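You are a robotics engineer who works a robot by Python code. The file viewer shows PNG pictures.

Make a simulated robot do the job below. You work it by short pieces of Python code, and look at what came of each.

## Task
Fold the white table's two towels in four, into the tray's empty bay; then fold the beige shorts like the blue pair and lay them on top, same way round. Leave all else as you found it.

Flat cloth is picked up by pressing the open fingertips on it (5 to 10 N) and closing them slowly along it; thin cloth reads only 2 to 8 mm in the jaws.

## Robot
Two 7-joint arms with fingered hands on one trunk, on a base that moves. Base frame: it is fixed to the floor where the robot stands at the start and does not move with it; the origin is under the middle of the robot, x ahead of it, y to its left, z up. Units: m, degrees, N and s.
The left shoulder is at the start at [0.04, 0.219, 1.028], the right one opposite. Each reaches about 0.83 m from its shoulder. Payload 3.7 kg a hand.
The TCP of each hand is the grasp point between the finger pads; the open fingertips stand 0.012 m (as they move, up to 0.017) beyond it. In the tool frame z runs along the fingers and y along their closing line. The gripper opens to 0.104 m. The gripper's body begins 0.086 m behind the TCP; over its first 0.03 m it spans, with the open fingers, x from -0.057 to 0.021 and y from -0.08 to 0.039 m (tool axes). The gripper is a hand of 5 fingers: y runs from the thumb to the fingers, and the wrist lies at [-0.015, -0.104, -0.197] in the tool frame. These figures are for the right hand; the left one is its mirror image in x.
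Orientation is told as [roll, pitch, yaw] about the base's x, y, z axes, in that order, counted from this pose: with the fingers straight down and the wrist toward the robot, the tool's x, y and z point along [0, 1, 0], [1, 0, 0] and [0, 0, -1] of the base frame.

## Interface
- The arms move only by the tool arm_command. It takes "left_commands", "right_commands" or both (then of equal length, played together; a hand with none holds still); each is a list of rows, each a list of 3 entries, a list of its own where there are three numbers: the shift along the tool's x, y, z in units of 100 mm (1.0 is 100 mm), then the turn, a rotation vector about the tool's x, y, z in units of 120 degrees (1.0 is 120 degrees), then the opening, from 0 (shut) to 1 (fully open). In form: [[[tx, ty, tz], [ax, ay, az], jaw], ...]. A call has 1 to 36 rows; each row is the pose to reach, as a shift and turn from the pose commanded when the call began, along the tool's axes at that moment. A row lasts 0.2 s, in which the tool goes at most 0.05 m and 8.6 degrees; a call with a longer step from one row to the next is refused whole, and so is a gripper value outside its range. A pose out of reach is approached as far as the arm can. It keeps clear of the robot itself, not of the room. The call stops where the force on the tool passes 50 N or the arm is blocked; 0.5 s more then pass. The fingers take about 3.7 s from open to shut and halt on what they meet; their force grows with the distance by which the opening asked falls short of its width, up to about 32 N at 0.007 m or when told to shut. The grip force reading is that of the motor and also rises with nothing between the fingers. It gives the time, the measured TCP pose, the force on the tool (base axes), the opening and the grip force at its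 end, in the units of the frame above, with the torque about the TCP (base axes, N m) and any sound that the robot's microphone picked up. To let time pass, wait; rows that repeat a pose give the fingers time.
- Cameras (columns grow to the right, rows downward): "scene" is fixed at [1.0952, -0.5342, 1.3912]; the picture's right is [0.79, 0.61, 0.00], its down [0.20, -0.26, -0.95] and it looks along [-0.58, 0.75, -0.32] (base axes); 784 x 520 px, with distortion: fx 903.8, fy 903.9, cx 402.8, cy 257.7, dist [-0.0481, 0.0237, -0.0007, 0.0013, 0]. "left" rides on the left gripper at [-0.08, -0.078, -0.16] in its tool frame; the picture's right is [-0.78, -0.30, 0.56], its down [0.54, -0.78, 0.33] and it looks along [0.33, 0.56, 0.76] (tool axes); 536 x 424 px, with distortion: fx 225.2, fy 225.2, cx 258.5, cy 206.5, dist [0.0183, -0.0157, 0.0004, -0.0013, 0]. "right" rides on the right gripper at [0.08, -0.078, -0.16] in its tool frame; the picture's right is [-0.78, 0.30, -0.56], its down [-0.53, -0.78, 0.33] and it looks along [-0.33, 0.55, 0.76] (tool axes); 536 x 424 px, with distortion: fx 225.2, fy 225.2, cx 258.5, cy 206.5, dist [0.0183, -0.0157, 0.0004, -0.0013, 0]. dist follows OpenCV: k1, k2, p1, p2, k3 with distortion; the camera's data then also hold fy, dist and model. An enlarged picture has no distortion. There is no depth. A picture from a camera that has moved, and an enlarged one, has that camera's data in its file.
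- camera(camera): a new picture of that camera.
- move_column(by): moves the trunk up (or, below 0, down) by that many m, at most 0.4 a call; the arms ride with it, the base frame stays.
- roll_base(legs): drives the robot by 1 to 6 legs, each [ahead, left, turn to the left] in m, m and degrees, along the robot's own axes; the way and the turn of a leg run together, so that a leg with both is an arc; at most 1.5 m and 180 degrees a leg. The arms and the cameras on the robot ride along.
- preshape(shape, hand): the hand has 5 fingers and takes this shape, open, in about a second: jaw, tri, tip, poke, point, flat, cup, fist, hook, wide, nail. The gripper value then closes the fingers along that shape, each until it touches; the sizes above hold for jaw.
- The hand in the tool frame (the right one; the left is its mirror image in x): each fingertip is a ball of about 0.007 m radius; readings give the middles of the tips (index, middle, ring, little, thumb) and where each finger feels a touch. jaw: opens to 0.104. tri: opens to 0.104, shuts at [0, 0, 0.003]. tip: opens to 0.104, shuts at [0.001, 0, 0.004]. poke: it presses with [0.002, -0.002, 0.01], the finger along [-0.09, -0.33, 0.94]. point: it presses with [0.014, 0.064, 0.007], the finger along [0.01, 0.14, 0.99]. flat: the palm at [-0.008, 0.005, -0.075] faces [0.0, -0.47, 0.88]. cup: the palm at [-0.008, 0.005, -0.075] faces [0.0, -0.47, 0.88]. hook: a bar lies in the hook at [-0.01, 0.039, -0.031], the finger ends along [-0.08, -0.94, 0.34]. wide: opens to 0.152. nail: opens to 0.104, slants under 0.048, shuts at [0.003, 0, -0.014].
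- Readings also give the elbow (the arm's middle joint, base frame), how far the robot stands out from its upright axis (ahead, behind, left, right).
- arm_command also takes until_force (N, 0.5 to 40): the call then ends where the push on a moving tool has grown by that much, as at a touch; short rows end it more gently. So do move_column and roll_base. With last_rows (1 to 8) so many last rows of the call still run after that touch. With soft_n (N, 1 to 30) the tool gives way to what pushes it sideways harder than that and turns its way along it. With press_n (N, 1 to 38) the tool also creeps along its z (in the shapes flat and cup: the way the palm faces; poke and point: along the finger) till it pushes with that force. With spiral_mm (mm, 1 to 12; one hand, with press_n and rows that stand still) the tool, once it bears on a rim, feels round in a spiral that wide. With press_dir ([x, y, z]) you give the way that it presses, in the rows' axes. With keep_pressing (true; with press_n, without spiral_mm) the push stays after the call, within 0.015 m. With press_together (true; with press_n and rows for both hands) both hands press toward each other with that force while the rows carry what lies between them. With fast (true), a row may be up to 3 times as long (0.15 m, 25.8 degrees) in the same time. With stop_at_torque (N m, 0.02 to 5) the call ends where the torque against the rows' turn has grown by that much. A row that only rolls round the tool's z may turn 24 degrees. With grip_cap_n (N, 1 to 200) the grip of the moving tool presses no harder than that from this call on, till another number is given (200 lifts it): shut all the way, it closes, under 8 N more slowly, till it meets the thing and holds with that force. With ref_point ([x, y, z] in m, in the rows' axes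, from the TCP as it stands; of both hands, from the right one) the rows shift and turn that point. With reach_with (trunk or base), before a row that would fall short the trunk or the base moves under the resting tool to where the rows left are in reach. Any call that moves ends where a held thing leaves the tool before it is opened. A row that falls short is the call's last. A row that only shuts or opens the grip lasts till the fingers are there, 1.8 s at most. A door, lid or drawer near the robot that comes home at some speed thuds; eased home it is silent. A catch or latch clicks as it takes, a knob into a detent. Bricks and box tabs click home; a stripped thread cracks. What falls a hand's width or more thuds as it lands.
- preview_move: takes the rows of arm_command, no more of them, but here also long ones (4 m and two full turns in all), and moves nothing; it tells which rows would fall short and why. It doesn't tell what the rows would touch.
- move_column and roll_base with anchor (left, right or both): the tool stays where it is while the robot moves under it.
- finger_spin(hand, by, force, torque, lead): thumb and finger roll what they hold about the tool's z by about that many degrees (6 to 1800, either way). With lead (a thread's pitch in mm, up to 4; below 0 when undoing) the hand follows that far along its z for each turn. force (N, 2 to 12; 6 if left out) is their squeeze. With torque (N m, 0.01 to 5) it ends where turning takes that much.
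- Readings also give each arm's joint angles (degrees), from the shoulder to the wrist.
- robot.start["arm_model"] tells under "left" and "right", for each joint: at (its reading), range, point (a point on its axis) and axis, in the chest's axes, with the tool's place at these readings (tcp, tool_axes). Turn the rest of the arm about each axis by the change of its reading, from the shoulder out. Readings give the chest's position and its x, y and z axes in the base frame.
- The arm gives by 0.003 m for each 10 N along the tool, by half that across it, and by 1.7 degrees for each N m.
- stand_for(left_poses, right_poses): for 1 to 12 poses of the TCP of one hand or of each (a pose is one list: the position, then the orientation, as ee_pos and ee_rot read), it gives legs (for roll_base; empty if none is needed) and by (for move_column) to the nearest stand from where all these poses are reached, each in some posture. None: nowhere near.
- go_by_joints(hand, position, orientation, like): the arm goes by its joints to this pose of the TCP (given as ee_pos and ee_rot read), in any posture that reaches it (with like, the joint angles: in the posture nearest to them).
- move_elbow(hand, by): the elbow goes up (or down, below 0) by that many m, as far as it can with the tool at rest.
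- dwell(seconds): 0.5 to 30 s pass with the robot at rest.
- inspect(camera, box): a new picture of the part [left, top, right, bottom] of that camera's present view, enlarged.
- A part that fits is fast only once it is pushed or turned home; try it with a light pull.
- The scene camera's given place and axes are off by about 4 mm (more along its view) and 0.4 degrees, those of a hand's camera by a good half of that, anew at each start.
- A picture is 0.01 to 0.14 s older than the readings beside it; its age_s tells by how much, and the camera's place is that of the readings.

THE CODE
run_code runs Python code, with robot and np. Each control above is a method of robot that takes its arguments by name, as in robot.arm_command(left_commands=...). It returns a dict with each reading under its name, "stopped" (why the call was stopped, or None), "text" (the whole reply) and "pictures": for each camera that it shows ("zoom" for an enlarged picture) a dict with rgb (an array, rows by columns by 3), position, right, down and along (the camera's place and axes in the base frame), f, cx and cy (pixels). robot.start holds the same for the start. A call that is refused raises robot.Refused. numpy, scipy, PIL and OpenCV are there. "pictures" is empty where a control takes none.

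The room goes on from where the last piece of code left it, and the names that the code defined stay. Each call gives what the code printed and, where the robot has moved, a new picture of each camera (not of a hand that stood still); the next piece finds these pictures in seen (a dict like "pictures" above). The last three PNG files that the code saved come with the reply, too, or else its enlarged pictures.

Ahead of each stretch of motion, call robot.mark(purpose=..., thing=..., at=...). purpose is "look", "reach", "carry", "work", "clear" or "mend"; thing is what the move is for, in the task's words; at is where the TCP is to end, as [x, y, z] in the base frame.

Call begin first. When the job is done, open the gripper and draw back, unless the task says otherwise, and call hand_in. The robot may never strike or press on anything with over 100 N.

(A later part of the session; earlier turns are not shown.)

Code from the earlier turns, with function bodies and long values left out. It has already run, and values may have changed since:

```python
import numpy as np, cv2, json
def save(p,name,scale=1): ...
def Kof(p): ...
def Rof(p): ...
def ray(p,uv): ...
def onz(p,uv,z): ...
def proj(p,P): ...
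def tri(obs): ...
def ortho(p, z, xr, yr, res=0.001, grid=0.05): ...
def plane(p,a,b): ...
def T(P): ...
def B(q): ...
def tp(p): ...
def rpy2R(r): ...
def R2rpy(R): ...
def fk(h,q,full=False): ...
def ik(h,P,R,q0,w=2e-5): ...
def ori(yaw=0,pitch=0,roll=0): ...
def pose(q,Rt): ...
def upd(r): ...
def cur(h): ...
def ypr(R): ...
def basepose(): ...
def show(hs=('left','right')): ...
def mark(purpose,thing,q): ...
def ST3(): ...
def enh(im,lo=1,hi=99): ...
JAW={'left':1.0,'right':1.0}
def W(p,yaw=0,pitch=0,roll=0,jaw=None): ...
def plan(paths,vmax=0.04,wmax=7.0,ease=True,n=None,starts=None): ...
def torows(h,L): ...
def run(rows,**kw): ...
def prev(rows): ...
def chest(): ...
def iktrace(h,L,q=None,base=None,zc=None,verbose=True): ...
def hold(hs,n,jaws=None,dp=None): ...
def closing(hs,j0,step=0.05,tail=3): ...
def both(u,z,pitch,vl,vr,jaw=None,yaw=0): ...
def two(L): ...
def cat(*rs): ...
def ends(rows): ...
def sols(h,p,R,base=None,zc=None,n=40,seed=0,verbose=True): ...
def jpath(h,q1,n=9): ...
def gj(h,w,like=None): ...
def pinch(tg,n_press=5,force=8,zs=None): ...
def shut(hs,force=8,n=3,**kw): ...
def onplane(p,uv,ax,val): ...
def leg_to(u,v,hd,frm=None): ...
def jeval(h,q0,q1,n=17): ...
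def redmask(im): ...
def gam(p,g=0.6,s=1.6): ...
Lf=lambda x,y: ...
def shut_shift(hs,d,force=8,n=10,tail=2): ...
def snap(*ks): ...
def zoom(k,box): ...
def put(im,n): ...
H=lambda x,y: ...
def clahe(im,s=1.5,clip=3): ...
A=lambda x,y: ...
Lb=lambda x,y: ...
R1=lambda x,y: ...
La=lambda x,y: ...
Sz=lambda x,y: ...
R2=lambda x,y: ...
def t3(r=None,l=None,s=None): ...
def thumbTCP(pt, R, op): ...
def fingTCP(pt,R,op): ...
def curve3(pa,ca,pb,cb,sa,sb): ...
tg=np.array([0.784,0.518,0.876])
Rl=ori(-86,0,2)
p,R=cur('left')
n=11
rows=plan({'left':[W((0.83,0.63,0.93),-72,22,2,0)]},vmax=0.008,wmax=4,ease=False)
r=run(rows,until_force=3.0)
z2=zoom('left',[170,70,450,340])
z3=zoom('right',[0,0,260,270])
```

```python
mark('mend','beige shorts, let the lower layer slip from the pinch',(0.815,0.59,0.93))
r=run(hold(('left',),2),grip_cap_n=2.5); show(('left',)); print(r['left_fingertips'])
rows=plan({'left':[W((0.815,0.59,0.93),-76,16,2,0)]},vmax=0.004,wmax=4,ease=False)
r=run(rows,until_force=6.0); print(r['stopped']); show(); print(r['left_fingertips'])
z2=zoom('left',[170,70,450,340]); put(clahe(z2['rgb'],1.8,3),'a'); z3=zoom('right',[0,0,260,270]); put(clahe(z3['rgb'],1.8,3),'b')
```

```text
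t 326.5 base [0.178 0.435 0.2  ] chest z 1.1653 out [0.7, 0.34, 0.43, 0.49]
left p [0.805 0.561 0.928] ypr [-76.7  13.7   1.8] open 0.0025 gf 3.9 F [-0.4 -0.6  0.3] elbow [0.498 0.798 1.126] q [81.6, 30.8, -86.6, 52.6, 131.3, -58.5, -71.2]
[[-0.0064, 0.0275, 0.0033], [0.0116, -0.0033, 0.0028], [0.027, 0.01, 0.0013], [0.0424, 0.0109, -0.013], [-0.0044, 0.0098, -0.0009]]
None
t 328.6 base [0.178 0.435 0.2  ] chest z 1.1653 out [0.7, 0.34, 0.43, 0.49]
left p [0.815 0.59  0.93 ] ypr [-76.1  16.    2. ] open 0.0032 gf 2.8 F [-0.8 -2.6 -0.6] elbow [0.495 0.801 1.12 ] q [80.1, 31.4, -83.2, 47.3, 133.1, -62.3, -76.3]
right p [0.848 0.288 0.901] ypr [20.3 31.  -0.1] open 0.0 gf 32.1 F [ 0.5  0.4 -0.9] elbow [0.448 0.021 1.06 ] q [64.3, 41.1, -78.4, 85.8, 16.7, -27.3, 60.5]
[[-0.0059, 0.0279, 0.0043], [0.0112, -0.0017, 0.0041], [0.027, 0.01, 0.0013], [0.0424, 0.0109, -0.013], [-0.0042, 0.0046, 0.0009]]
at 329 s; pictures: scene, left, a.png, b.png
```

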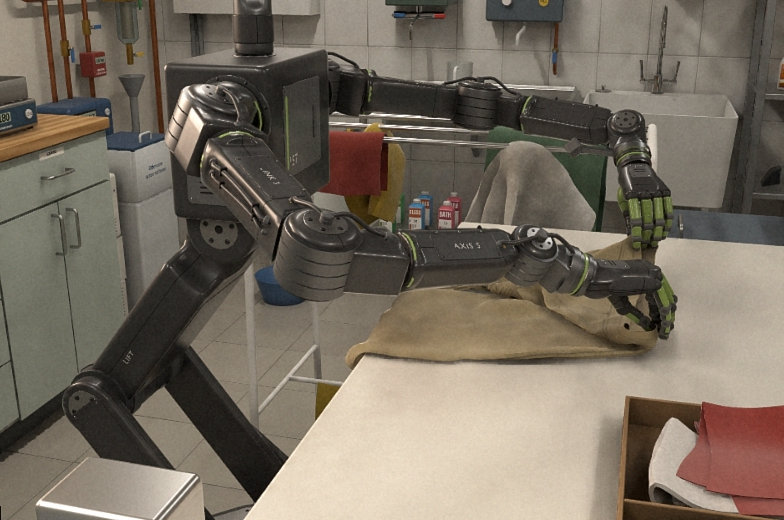

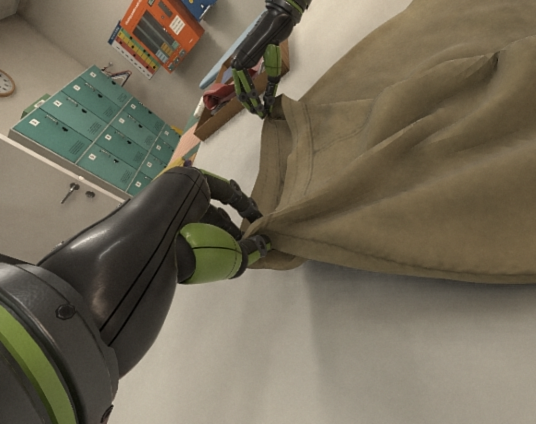

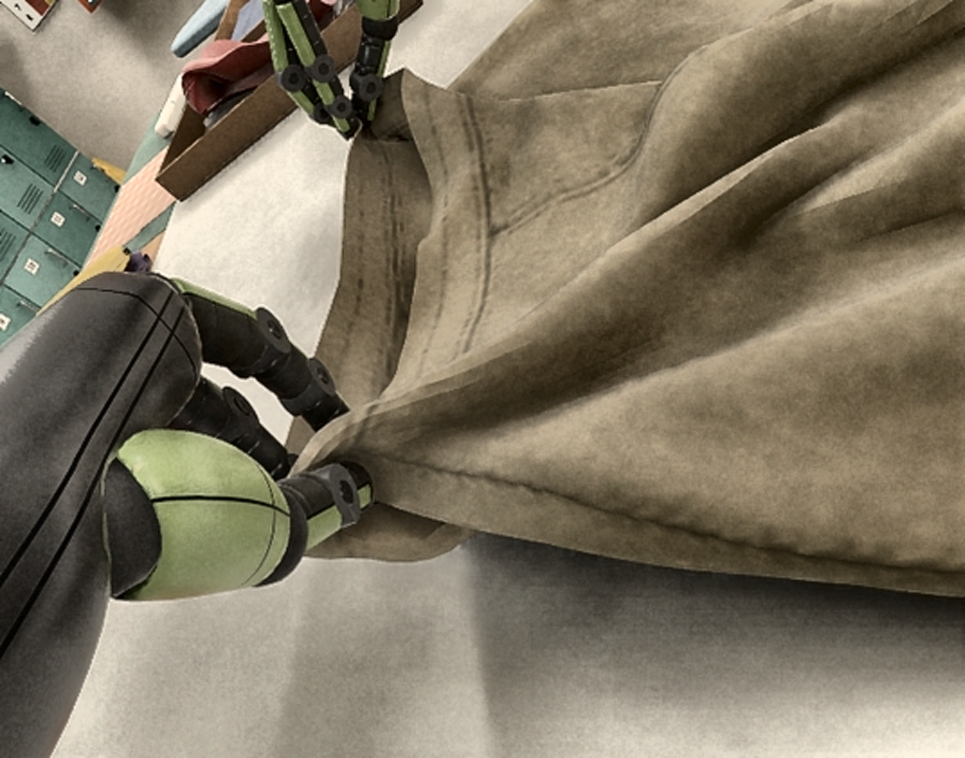

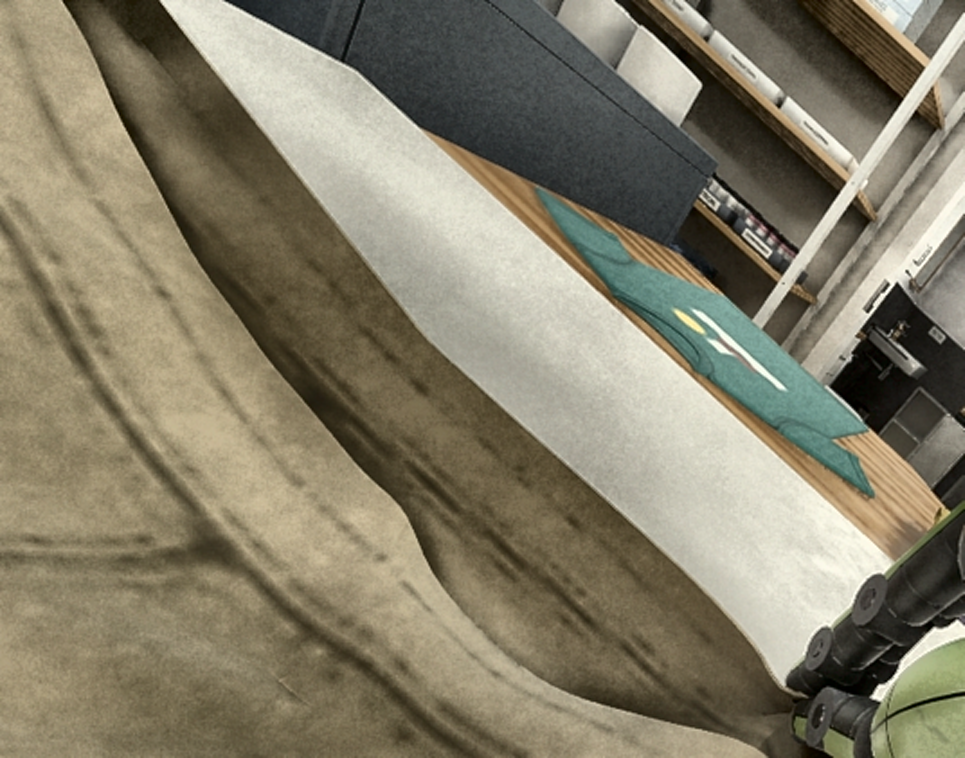

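```python
r=run(hold(('left',),3),grip_cap_n=200); show(('left',)); print(r['left_fingertips'],r.get('left_touch'))
z2=zoom('left',[200,170,340,300]); put(clahe(gam(z2,0.7,1),1.8,3),'a'); z1=zoom('scene',[590,190,700,300]); put(clahe(z1['rgb'],1.3,3),'b')
```

```text
t 329.7 base [0.178 0.435 0.2  ] chest z 1.1653 out [0.7, 0.34, 0.43, 0.49]
left p [0.814 0.59  0.93 ] ypr [-76.1  16.    2. ] open 0.0 gf 31.4 F [-0.6 -3.1 -0.6] elbow [0.495 0.801 1.12 ] q [80.1, 31.4, -83.3, 47.3, 133.1, -62.3, -76.2]
[[-0.0053, 0.025, 0.0028], [0.0114, -0.0014, 0.003], [0.0284, 0.0105, 0.0008], [0.0424, 0.0109, -0.013], [-0.0054, 0.0103, -0.002]] None
at 330 s; pictures: scene, left, a.png, b.png
```

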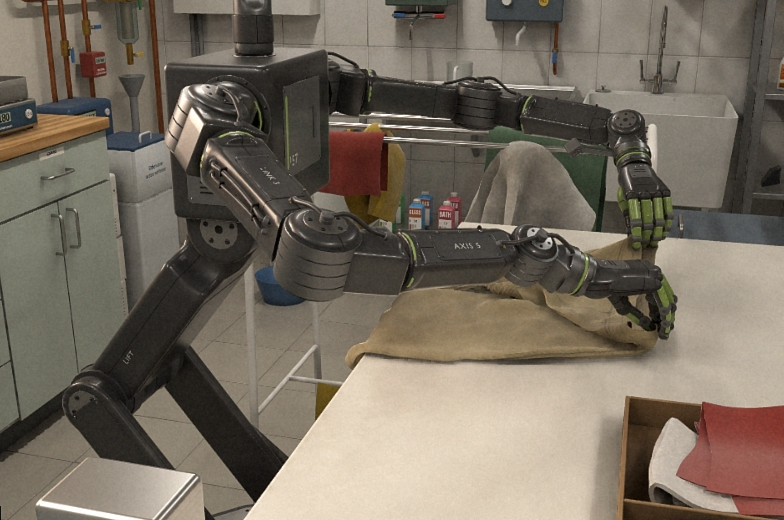

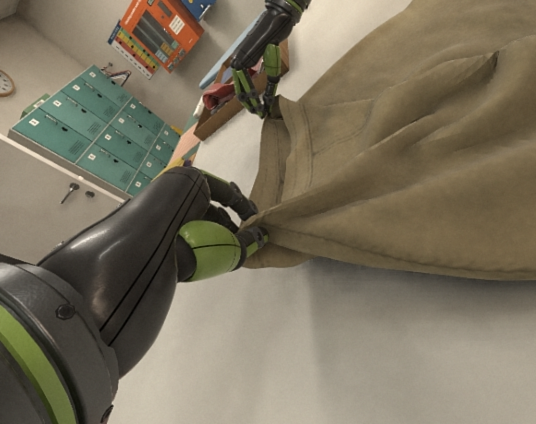

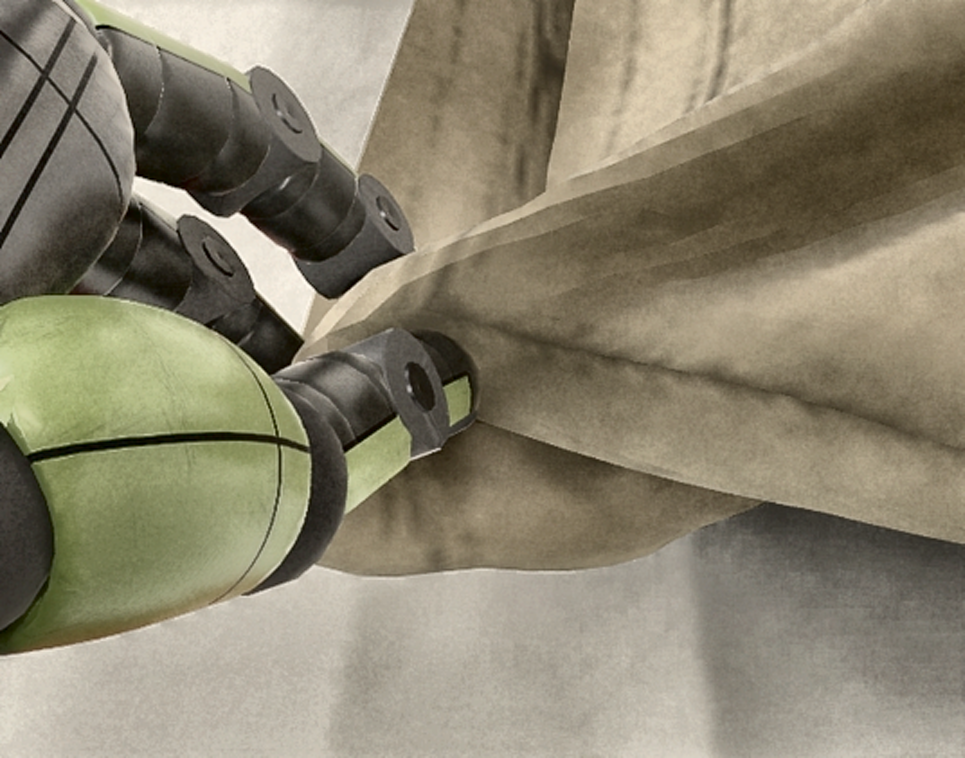

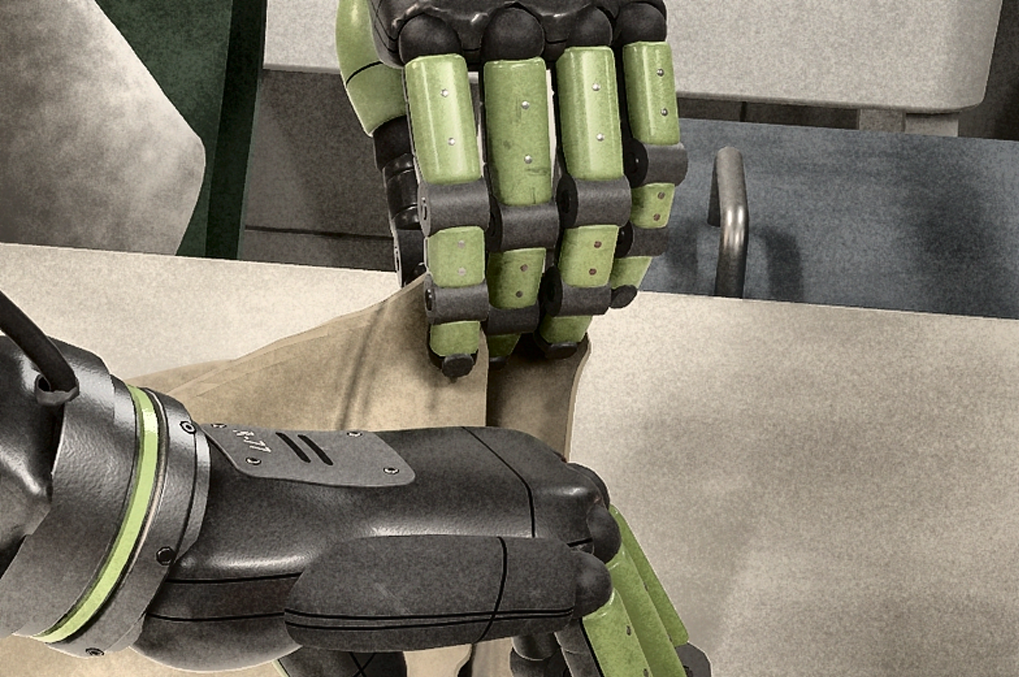

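```python
mark('work','beige shorts, spread the waistband',(0.85,0.66,0.935))
rows=plan({'left':[W((0.835,0.612,0.935),-58,32,0,0),W((0.85,0.66,0.935),-50,36,0,0)]},vmax=0.006,wmax=4,ease=False)
iktrace('left',rows['left'][::4])
r=run(rows,until_force=3.0); print(r['stopped']); show(); print(r['left_fingertips'])
z2=zoom('left',[170,0,536,340]); put(clahe(z2['rgb'],1.8,3),'a'); z3=zoom('right',[0,0,300,424]); put(clahe(z3['rgb'],1.8,3),'b')
```

```text
left [0.818 0.593 0.931] [-73.  19.   2.] err 0.000 [ 79.  33. -82.  49. 134. -59. -76.] elb [0.49 0.81 1.11]
left [0.832 0.607 0.935] [-62.  29.   1.] err 0.000 [ 72.  39. -76.  56. 140. -47. -76.] elb [0.47 0.84 1.09]
left [0.841 0.625 0.935] [-55.  33.   0.] err 0.000 [ 69.  42. -73.  58. 143. -42. -77.] elb [0.46 0.85 1.08]
left [0.848 0.647 0.935] [-52.  35.   0.] err 0.000 [ 67.  43. -70.  57. 144. -40. -79.] elb [0.45 0.85 1.08]
STOPPED: stopped in row 5 (left hand): the force on the tool changed by as much as was asked; the commanded pose now lies on the row's line, as far along as the tool got
stopped in row 5 (left hand): the force on the tool changed by as much as was asked; the commanded pose now lies on the row's line, as far along as the tool got
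t 331.1 base [0.178 0.435 0.2  ] chest z 1.1653 out [0.7, 0.34, 0.46, 0.49]
left p [0.823 0.596 0.932] ypr [-68.8  23.4   1.8] open 0.0 gf 32.3 F [-0.2 -3.7 -0.7] elbow [0.479 0.824 1.103] q [75.5, 36.0, -78.5, 52.8, 135.6, -54.1, -75.1]
right p [0.847 0.292 0.901] ypr [20.4 31.1  0.3] open 0.0 gf 32.2 F [ 0.3  2.4 -0.5] elbow [0.449 0.021 1.06 ] q [64.3, 40.9, -78.3, 85.7, 16.8, -27.1, 60.5]
[[-0.0046, 0.0263, 0.0032], [0.011, -0.0011, 0.0035], [0.0283, 0.0091, 0.0013], [0.0428, 0.0106, -0.0121], [-0.0061, 0.0125, -0.0016]]
at 331 s; pictures: scene, right, left, a.png, b.png
```

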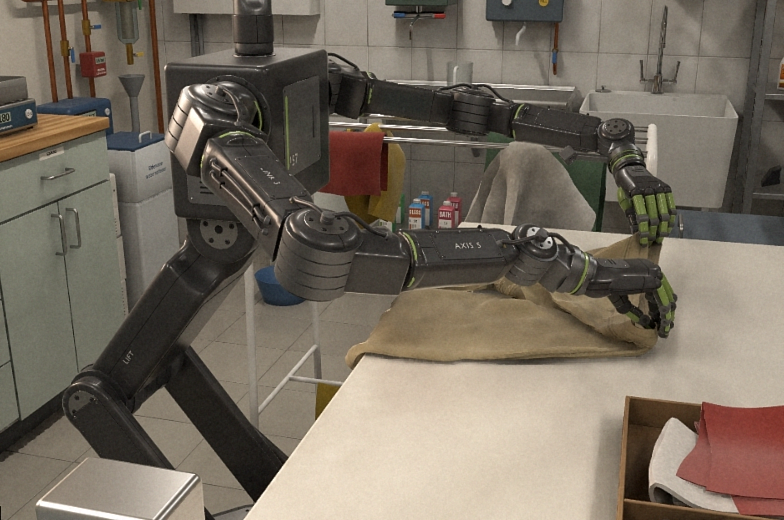

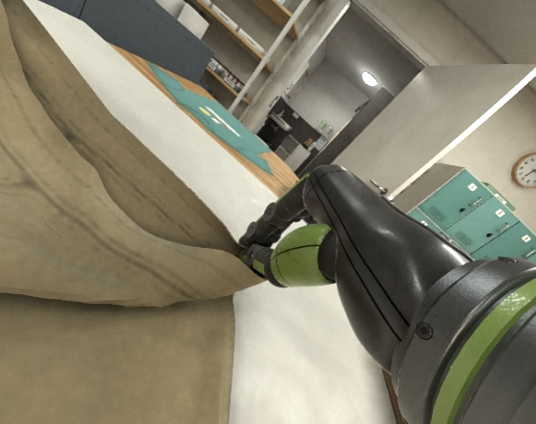

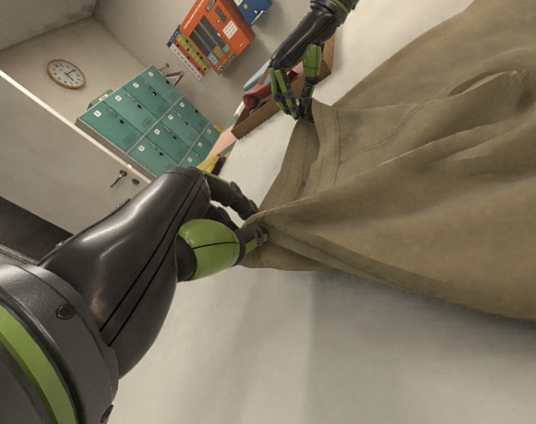

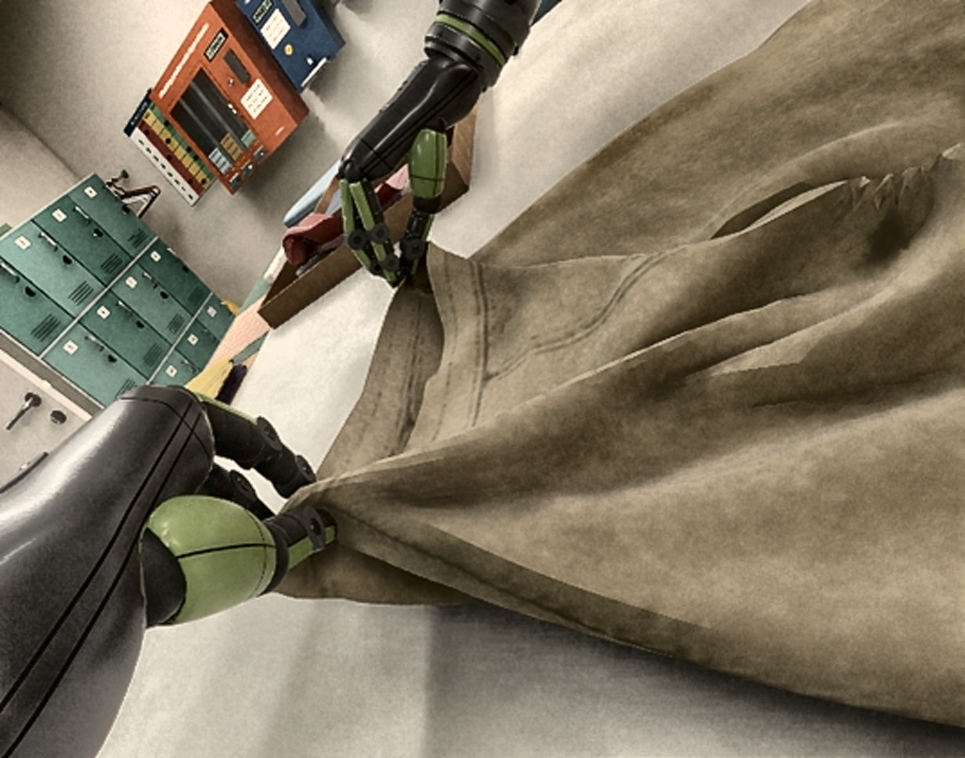

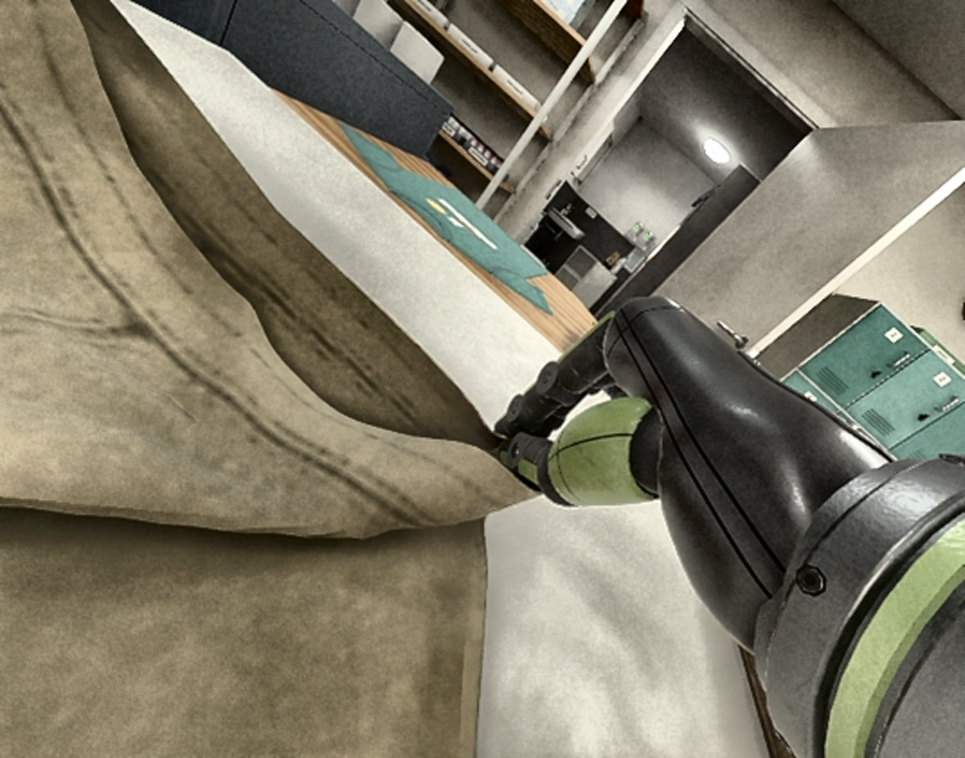

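```python
OFFL=np.array([-0.005,0.019,0.0])
pl,Rl=cur('left'); pr,_=cur('right'); PL=pl+Rl@OFFL; span=np.linalg.norm(PL-pr); print(PL,span)
def WL(P,yaw,pitch,roll=0,jaw=0): return W(np.array(P)-ori(yaw,pitch,roll)@OFFL,yaw,pitch,roll,jaw)
sp=span-0.002
def pair(u,z,vr,yl,plft,yr,prt): return WL((u,vr+sp,z),yl,plft),W((u,vr,z),yr,prt,0,0)
wp=[pair(0.82,1.0,0.288,-62,30,20,36),pair(0.76,1.17,0.275,-55,40,20,46),pair(0.70,1.33,0.26,-50,50,20,56)]
rows=plan({'left':[a[0] for a in wp],'right':[a[1] for a in wp]},vmax=0.035,wmax=5)
print([round(np.linalg.norm(a[0]+a[1]@OFFL-b[0]),4) for a,b in zip(rows['left'],rows['right'])])
pv=prev(rows); iktrace('left',rows['left'][::3]+rows['left'][-1:])
if 'every row is in reach' in pv['text']:
    mark('work','beige shorts, lift by both side seams',(0.70,0.56,1.33))
    r=run(rows); print(r['stopped']); show()
    z1=zoom('scene',[380,0,700,420]); put(clahe(z1['rgb'],1.7,2),'c')
```

```text
[0.824 0.578 0.939] 0.289211208068924
[np.float64(0.2884), np.float64(0.2874), np.float64(0.287), np.float64(0.2873), np.float64(0.2875), np.float64(0.2876), np.float64(0.2874), np.float64(0.2873), np.float64(0.2872), np.float64(0.2872), np.float64(0.2872), np.float64(0.2872), np.float64(0.2872), np.float64(0.2872), np.float64(0.2872)]
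15 rows; every row is in reach
left fingertips at the last pose, as now bent (base frame): [[0.433, 0.775, 1.334], [0.424, 0.798, 1.314], [0.436, 0.811, 1.323], [0.433, 0.829, 1.332], [0.421, 0.781, 1.326]]
right fingertips at the last pose, as now bent (base frame): [[0.538, 0.523, 1.33], [0.549, 0.513, 1.331], [0.559, 0.495, 1.329], [0.562, 0.478, 1.338], [0.539, 0.514, 1.323]]
left [0.823 0.595 0.938] [-68.  24.   2.] err 0.000 [ 75.  37. -78.  54. 136. -53. -74.] elb [0.48 0.83 1.1 ]
left [0.816 0.592 0.995] [-62.  30.   0.] err 0.000 [ 77.  44. -77.  66. 137. -45. -66.] elb [0.46 0.86 1.12]
left [0.785 0.584 1.086] [-58.  36.   0.] err 0.000 [ 85.  53. -78.  84. 134. -36. -51.] elb [0.43 0.89 1.15]
left [0.746 0.574 1.185] [-54.  42.   0.] err 0.000 [ 97.  59. -81.  96. 128. -30. -33.] elb [0.4  0.91 1.19]
left [0.71  0.564 1.278] [-51.  48.   0.] err 0.000 [110.  61. -84. 103. 120. -27. -14.] elb [0.38 0.92 1.23]
left [0.696 0.56  1.315] [-50.  50.   0.] err 0.000 [116.  62. -85. 104. 116. -26.  -5.] elb [0.37 0.92 1.24]
None
t 334.8 base [0.178 0.435 0.2  ] chest z 1.1648 out [0.56, 0.34, 0.55, 0.56]
left p [0.696 0.56  1.316] ypr [-49.9  50.1   0.3] open 0.0 gf 31.3 F [-0.1 -2.6 -0.8] elbow [0.368 0.921 1.247] q [118.3, 61.2, -88.1, 104.3, 116.4, -24.9, -5.4]
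right p [0.699 0.26  1.33 ] ypr [20.2 55.9 -0.5] open 0.0 gf 31.8 F [ 1.1  0.1 -2.1] elbow [ 0.384 -0.055  1.204] q [99.7, 61.1, -59.9, 120.8, 47.3, -52.9, 54.3]
at 335 s; pictures: scene, right, left, c.png
```

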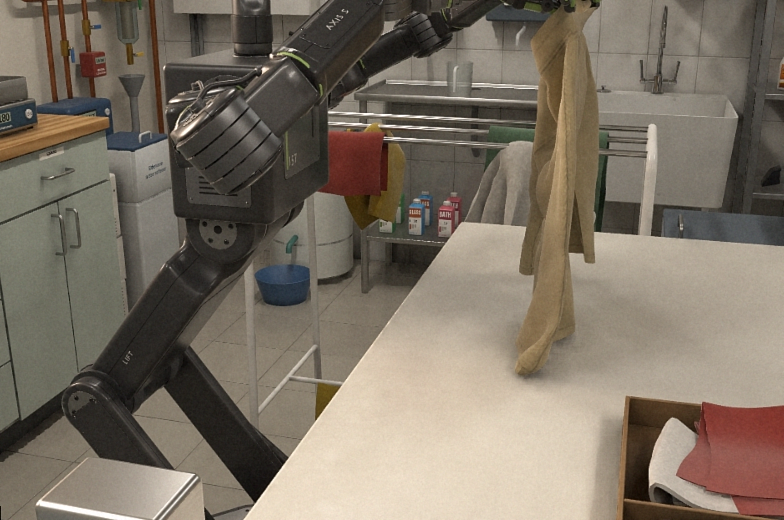

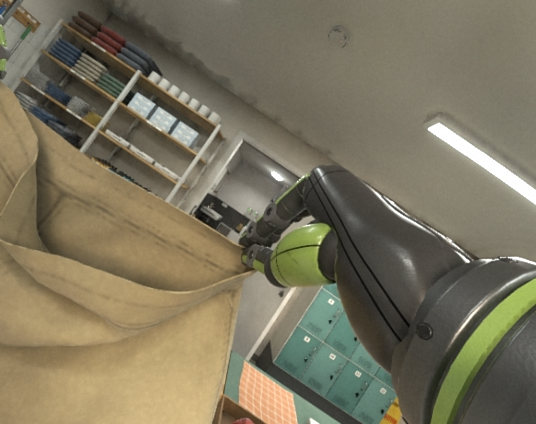

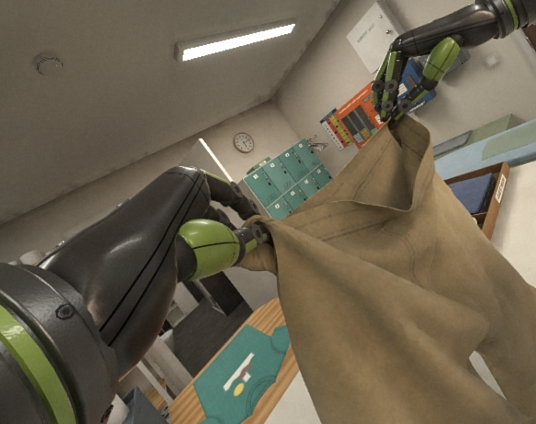

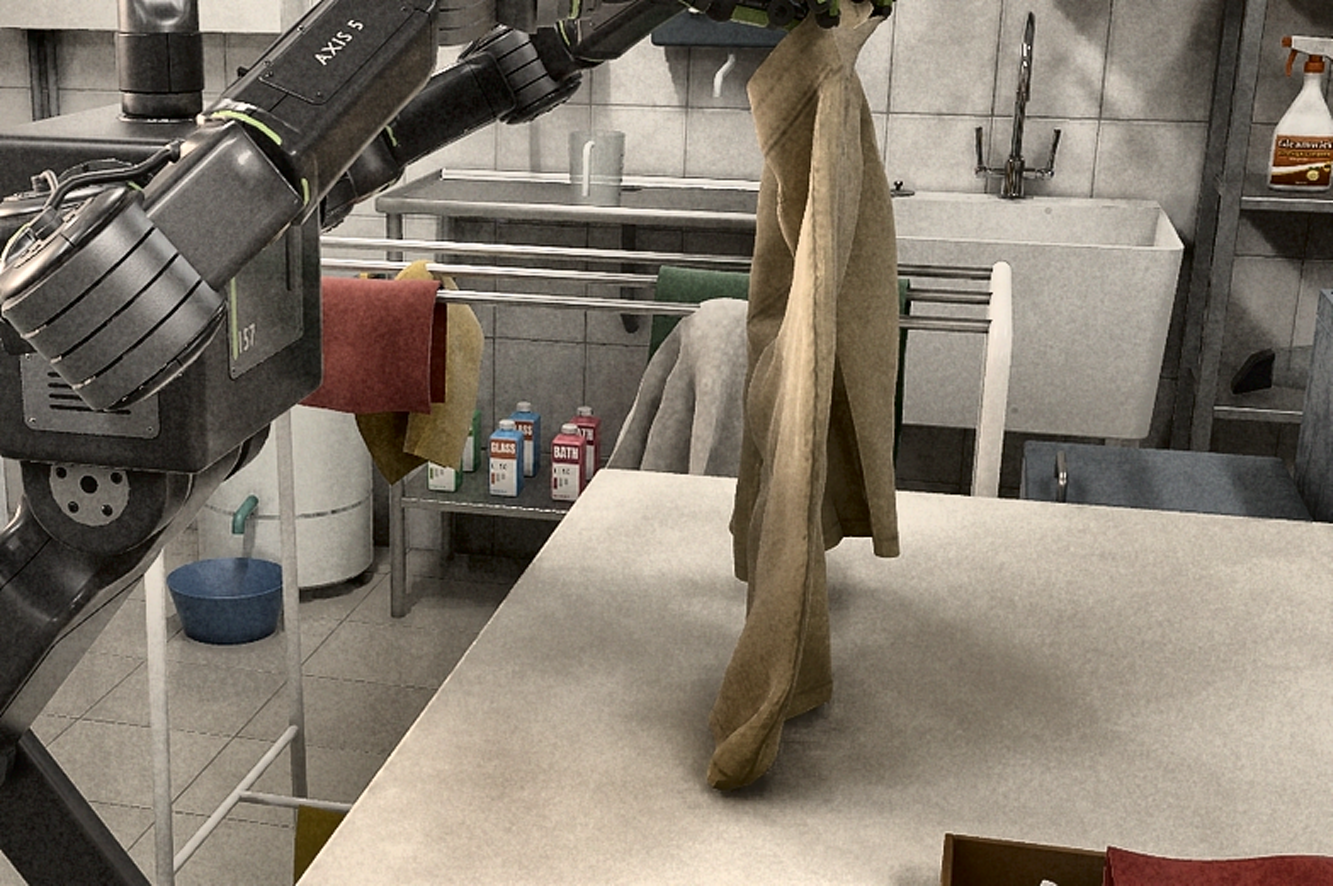

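```python
z1=zoom('scene',[480,220,640,390]); put(clahe(z1['rgb'],1.6,3),'a')
z2=zoom('left',[200,80,536,424]); put(clahe(z2['rgb'],2,3),'b')
z3=zoom('right',[0,40,300,424]); put(clahe(z3['rgb'],2,3),'c')
```

```text
at 339 s; pictures: a.png, b.png, c.png
```

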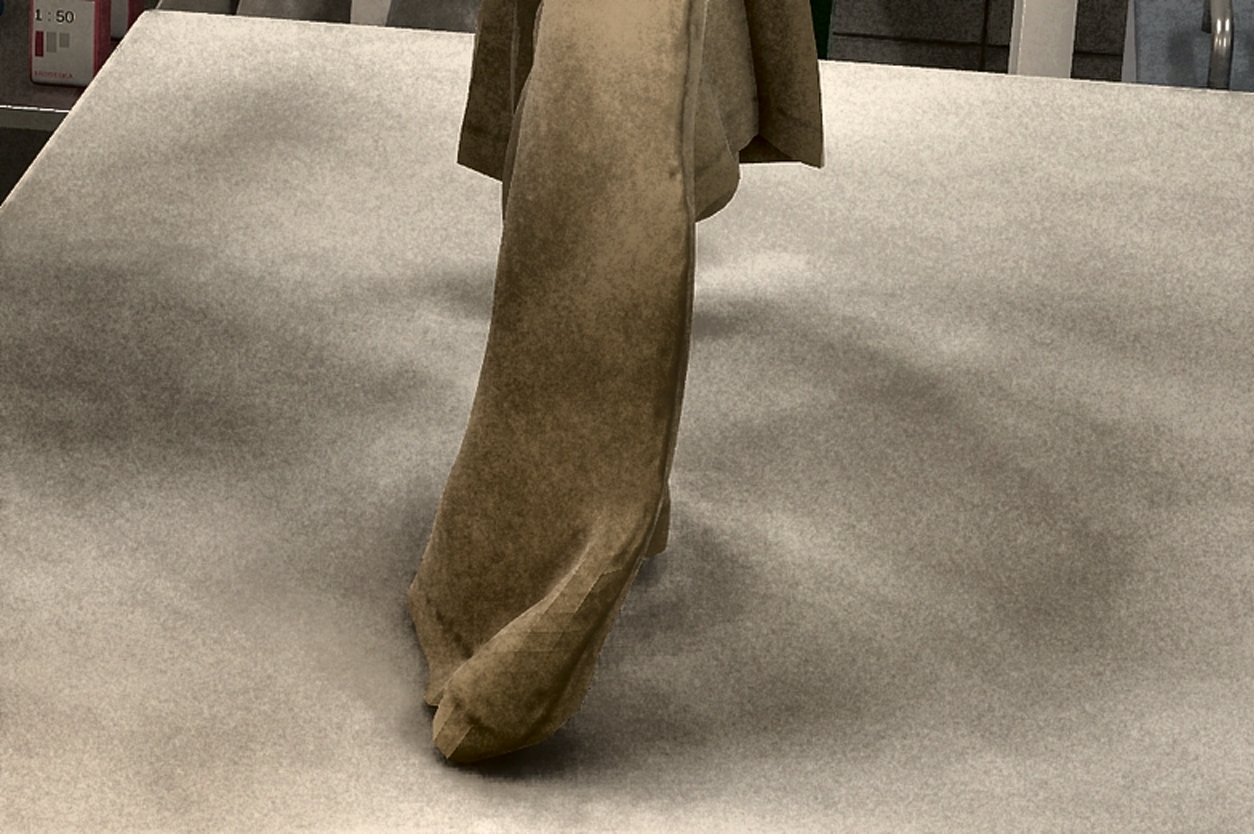

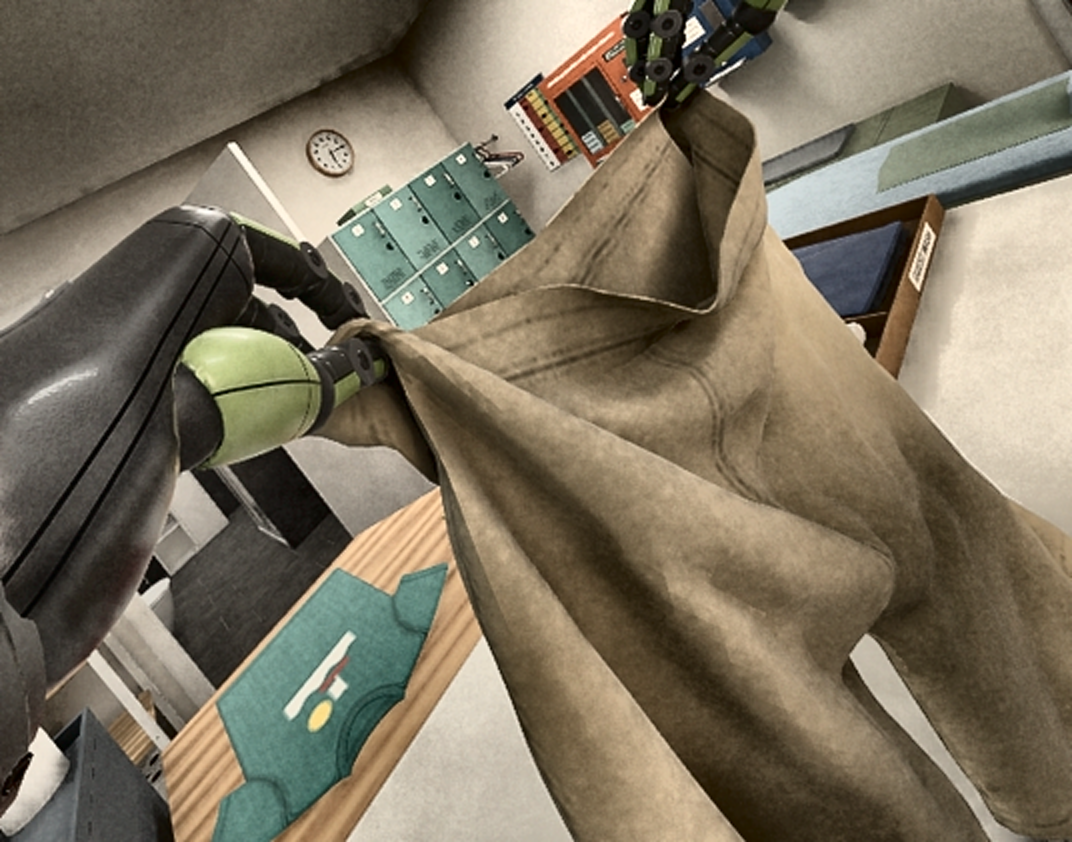

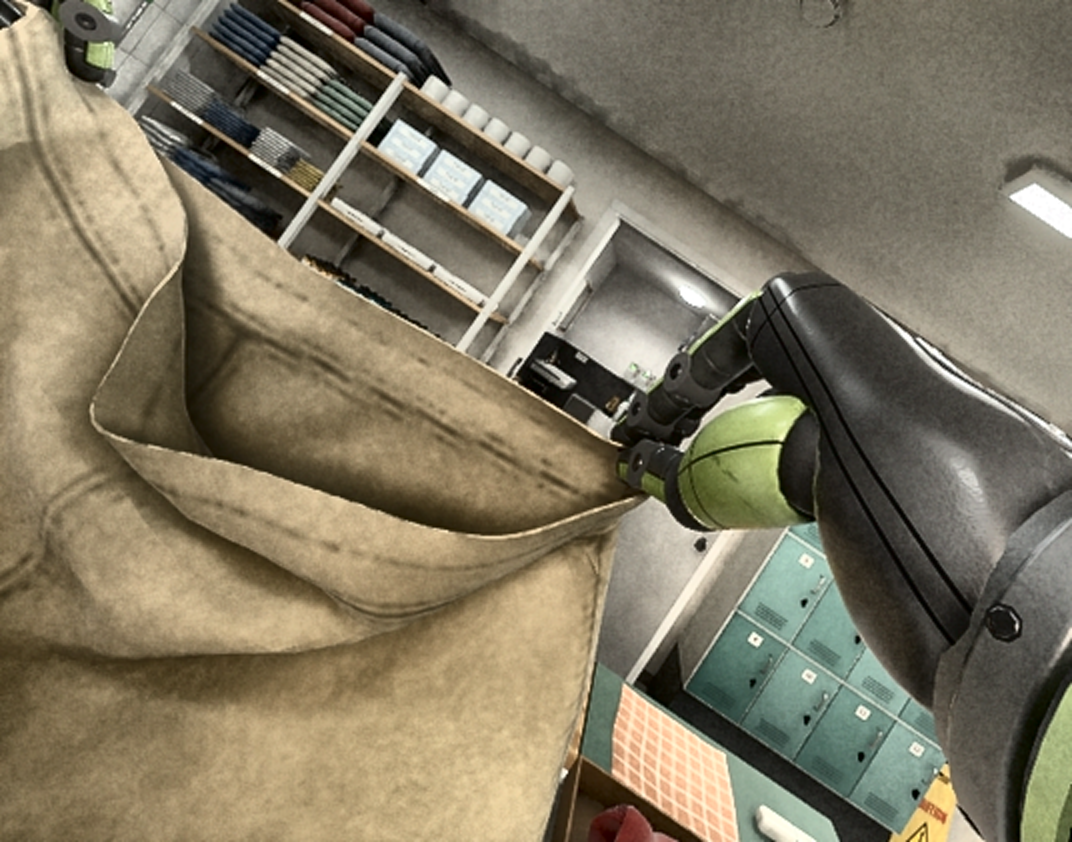

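```python
mark('carry','beige shorts, before the table edge',(0.38,0.48,1.33))
r=upd(robot.roll_base(legs=[leg_to(-0.15,0.51,0)])); print(r['stopped']); show()
def pair2(u,z,vr,yl,plft,yr,prt,du=0,dz=0):
    dv=np.sqrt(sp**2-du**2-dz**2); return WL((u-du,vr+dv,z-dz),yl,plft),W((u,vr,z),yr,prt,0,0)
wp=[pair2(0.375,1.22,0.25,-48,46,14,50,0,0.02),pair2(0.385,1.09,0.222,-47,42,10,43,0,0.022),pair2(0.44,0.985,0.22,-46,40,8,38,0.012,0.018),pair2(0.52,0.935,0.22,-45,38,6,34,0.022,0.005),pair2(0.585,0.92,0.22,-45,38,6,34,0.024,0)]
rows=plan({'left':[a[0] for a in wp],'right':[a[1] for a in wp]},vmax=0.035,wmax=5)
pv=prev(rows)
for h in rows: iktrace(h,rows[h][::3]+rows[h][-1:])
```

```text
None
t 341.4 base [-0.149  0.51  -0.2  ] chest z 1.1648 out [0.56, 0.34, 0.56, 0.56]
left p [0.368 0.633 1.317] ypr [-50.7  50.2   0.5] open 0.0 gf 32.3 F [-0.4 -2.3 -0.6] elbow [0.045 0.997 1.247] q [118.4, 61.3, -88.0, 104.4, 116.3, -24.9, -5.3]
right p [0.368 0.334 1.331] ypr [19.7 56.  -0.6] open 0.0 gf 32.1 F [ 1.1 -0.  -1.9] elbow [0.051 0.021 1.204] q [99.6, 61.1, -59.8, 121.0, 47.1, -52.9, 54.4]
19 rows; every row is in reach
left fingertips at the last pose, as now bent (base frame): [[0.324, 0.682, 0.921], [0.307, 0.707, 0.904], [0.321, 0.72, 0.913], [0.32, 0.736, 0.925], [0.312, 0.688, 0.917]]
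right fingertips at the last pose, as now bent (base frame): [[0.452, 0.442, 0.917], [0.46, 0.429, 0.918], [0.466, 0.409, 0.918], [0.468, 0.394, 0.93], [0.449, 0.432, 0.913]]
left [0.368 0.624 1.307] [-50.  50.   0.] err 0.000 [119.  61. -90. 106. 114. -23.  -3.] elb [0.05 0.99 1.25]
left [0.369 0.569 1.231] [-49.  47.   0.] err 0.000 [105.  56. -84. 114.  72. -22.  32.] elb [0.08 0.98 1.22]
left [0.372 0.536 1.14 ] [-48.  45.  -0.] err 0.000 [ 86.  51. -76. 118.  45. -27.  47.] elb [0.11 0.96 1.15]
left [0.381 0.522 1.045] [-47.  42.  -0.] err 0.000 [ 70.  47. -75. 116.  30. -26.  49.] elb [0.12 0.94 1.09]
left [0.417 0.52  0.96 ] [-46.  40.  -0.] err 0.000 [ 62.  41. -75. 103.  23. -18.  47.] elb [0.12 0.92 1.05]
left [0.487 0.52  0.919] [-45.  38.  -0.] err 0.000 [ 69.  33. -86.  82.  28.  -7.  47.] elb [0.15 0.88 1.07]
left [0.554 0.52  0.908] [-45.  38.   0.] err 0.000 [  78.   22. -101.   57.   29.    9.   57.] elb [0.19 0.83 1.1 ]
left [0.554 0.52  0.908] [-45.  38.   0.] err 0.000 [  78.   22. -101.   57.   29.    9.   57.] elb [0.19 0.83 1.1 ]
right [0.369 0.324 1.323] [19. 55. -1.] err 0.000 [ 99.  63. -60. 122.  47. -52.  54.] elb [0.05 0.02 1.2 ]
right [0.372 0.27  1.26 ] [16. 52. -0.] err 0.000 [ 92.  73. -63. 125.  46. -45.  54.] elb [-0.01 -0.01  1.18]
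right [0.378 0.236 1.176] [13. 48.  0.] err 0.000 [ 83.  80. -67. 127.  35. -39.  61.] elb [-0.04 -0.02  1.16]
right [0.387 0.222 1.079] [10. 43.  0.] err 0.000 [ 71.  80. -72. 125.  17. -36.  73.] elb [-0.04 -0.02  1.15]
right [0.435 0.22  0.991] [ 8. 38.  0.] err 0.000 [ 63.  70. -74. 113.   6. -34.  77.] elb [ 0.   -0.    1.11]
right [0.515 0.22  0.937] [ 6. 34.  0.] err 0.000 [ 66.  55. -78.  90.  11. -29.  72.] elb [0.07 0.04 1.09]
right [0.585 0.22  0.92 ] [ 6. 34.  0.] err 0.000 [ 71.  43. -83.  67.  16. -19.  68.] elb [0.12 0.09 1.09]
right [0.585 0.22  0.92 ] [ 6. 34.  0.] err 0.000 [ 71.  43. -83.  67.  16. -19.  68.] elb [0.12 0.09 1.09]
at 342 s; pictures: scene, right, left
```

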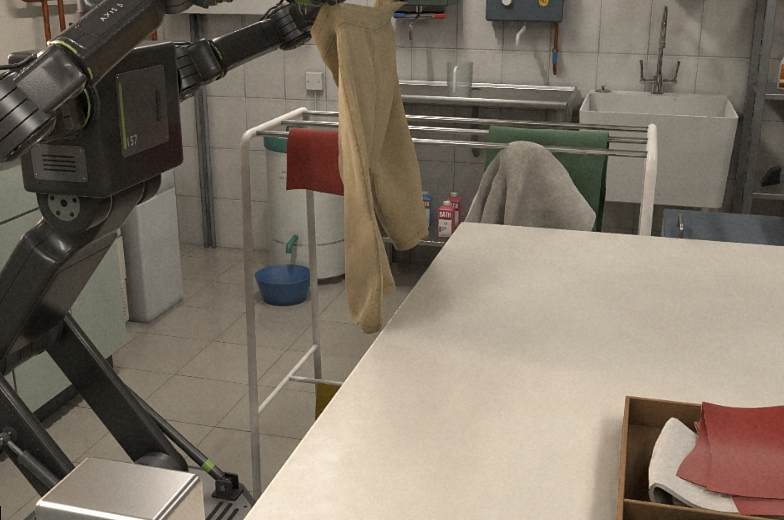

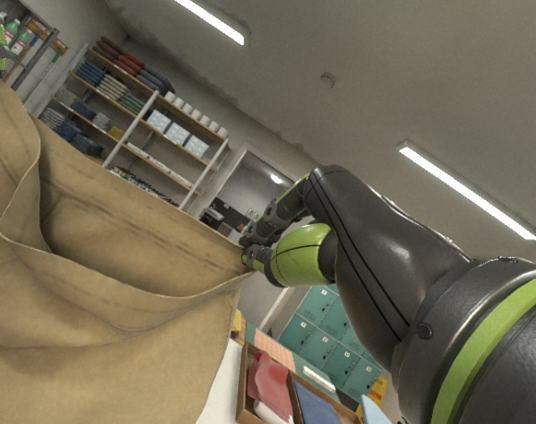

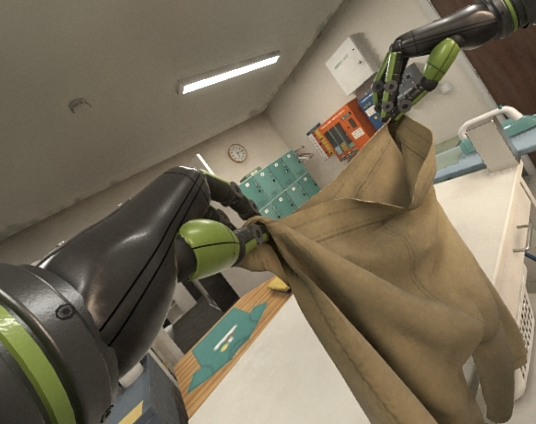

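```python
S=snap('scene')
for uv in [(250,130),(303,110),(652,128),(290,128),(385,133)]:
    print(uv,[onz(S['scene'],uv,z).round(2) for z in (1.0,1.02,1.05)], onplane(S['scene'],uv,1,0.95).round(2))
print(onz(S['scene'],(320,430),0.0))
```

```text
(250, 130) [array([-0.06,  0.98,  1.  ]), array([-0.02,  0.88,  1.02]), array([0.05, 0.73, 1.05])] [-0.05  0.95  1.01]
(303, 110) [array([-0.04,  1.26,  1.  ]), array([0.  , 1.15, 1.02]), array([0.07, 0.98, 1.05])] [0.08 0.95 1.06]
(652, 128) [array([0.83, 1.23, 1.  ]), array([0.83, 1.12, 1.02]), array([0.83, 0.96, 1.05])] [0.83 0.95 1.05]
(290, 128) [array([0.02, 1.02, 1.  ]), array([0.06, 0.92, 1.02]), array([0.12, 0.77, 1.05])] [0.05 0.95 1.01]
(385, 133) [array([0.25, 1.02, 1.  ]), array([0.28, 0.92, 1.02]), array([0.32, 0.77, 1.05])] [0.27 0.95 1.01]
[-0.064  1.377  0.   ]
at 345 s; pictures: none, as the robot has not moved
```

```python
pl,Rl=cur('left')
so=sols('left',pl,Rl,n=60,verbose=False)
so=[s for s in so if s[1][5]<0 and s[1][2]<0]
for m,q,el in so: print(round(m),q.round(),el.round(2))
for m,q,el in so:
    if el[2]>1.33:
        print('--'); iktrace('left',rows['left'][::2]+rows['left'][-1:],q=q); break
```

```text
31 [ 69.  19.  -0. 104.  68. -84.  -3.] [0.18 0.83 1.08]
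33 [ 69.  21.  -2. 104.  70. -82.  -2.] [0.18 0.84 1.08]
34 [ 69.  22.  -3. 104.  70. -81.  -2.] [0.18 0.85 1.08]
40 [ 70.  31. -11. 104.  76. -72.   1.] [0.16 0.89 1.09]
40 [ 70.  31. -11. 104.  76. -72.   1.] [0.16 0.89 1.09]
40 [ 72.  38. -19. 104.  81. -64.   3.] [0.14 0.92 1.11]
40 [ 75.  43. -25. 104.  85. -58.   3.] [0.13 0.94 1.12]
40 [ 77.  46. -29. 104.  87. -55.   4.] [0.12 0.95 1.13]
40 [ 79.  48. -32. 104.  89. -52.   4.] [0.12 0.95 1.14]
40 [ 79.  49. -34. 104.  90. -51.   4.] [0.11 0.96 1.14]
40 [ 85.  53. -43. 104.  94. -45.   4.] [0.1  0.97 1.16]
40 [ 85.  53. -43. 104.  94. -45.   4.] [0.1  0.97 1.16]
40 [ 94.  58. -56. 104. 100. -38.   2.] [0.08 0.99 1.19]
40 [ 95.  58. -57. 104. 101. -37.   2.] [0.08 0.99 1.19]
40 [101.  59. -65. 104. 104. -34.   1.] [0.07 0.99 1.21]
40 [110.  61. -78. 104. 111. -29.  -2.] [0.06 1.   1.23]
40 [113.  61. -81. 104. 113. -27.  -4.] [0.05 1.   1.24]
2 [ 155.   53. -138.  104. -162.  -14.  -73.] [-0.    0.97  1.34]
--
left [0.368 0.624 1.307] [-50.  50.   0.] err 0.000 [ 153.   53. -137.  106. -162.  -12.  -74.] elb [0.   0.97 1.34]
left [0.368 0.586 1.259] [-49.  48.   0.] err 0.000 [ 143.   52. -129.  112. -162.   -1.  -78.] elb [0.03 0.97 1.33]
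left [0.37  0.555 1.202] [-48.  46.   0.] err 0.000 [ 129.   51. -119.  116. -162.   10.  -84.] elb [0.07 0.96 1.29]
left [0.372 0.536 1.14 ] [-48.  45.  -0.] err 0.000 [ 111.   51. -107.  118. -162.   18.  -94.] elb [0.1  0.96 1.24]
left [0.377 0.524 1.075] [-47.  43.  -0.] err 0.000 [  91.   49.  -94.  117. -162.   22. -107.] elb [0.12 0.95 1.17]
left [0.389 0.521 1.013] [-47.  41.  -0.] err 0.000 [  73.   46.  -83.  112. -162.   22. -119.] elb [0.12 0.94 1.1 ]
left [0.417 0.52  0.96 ] [-46.  40.  -0.] err 0.000 [  65.   42.  -79.  103. -162.   17. -126.] elb [0.12 0.92 1.06]
left [0.459 0.52  0.929] [-45.  39.  -0.] err 0.000 [  67.   37.  -84.   90. -160.   11. -127.] elb [0.14 0.9  1.06]
left [0.515 0.52  0.913] [-45.  38.   0.] err 0.000 [  73.   29.  -93.   72. -157.    1. -124.] elb [0.17 0.86 1.08]
left [0.554 0.52  0.908] [-45.  38.   0.] err 0.000 [  77.   22. -100.   57. -156.   -8. -119.] elb [0.19 0.83 1.09]
left [0.554 0.52  0.908] [-45.  38.   0.] err 0.000 [  77.   22. -100.   57. -156.   -8. -119.] elb [0.19 0.83 1.09]
at 345 s; pictures: none, as the robot has not moved
```

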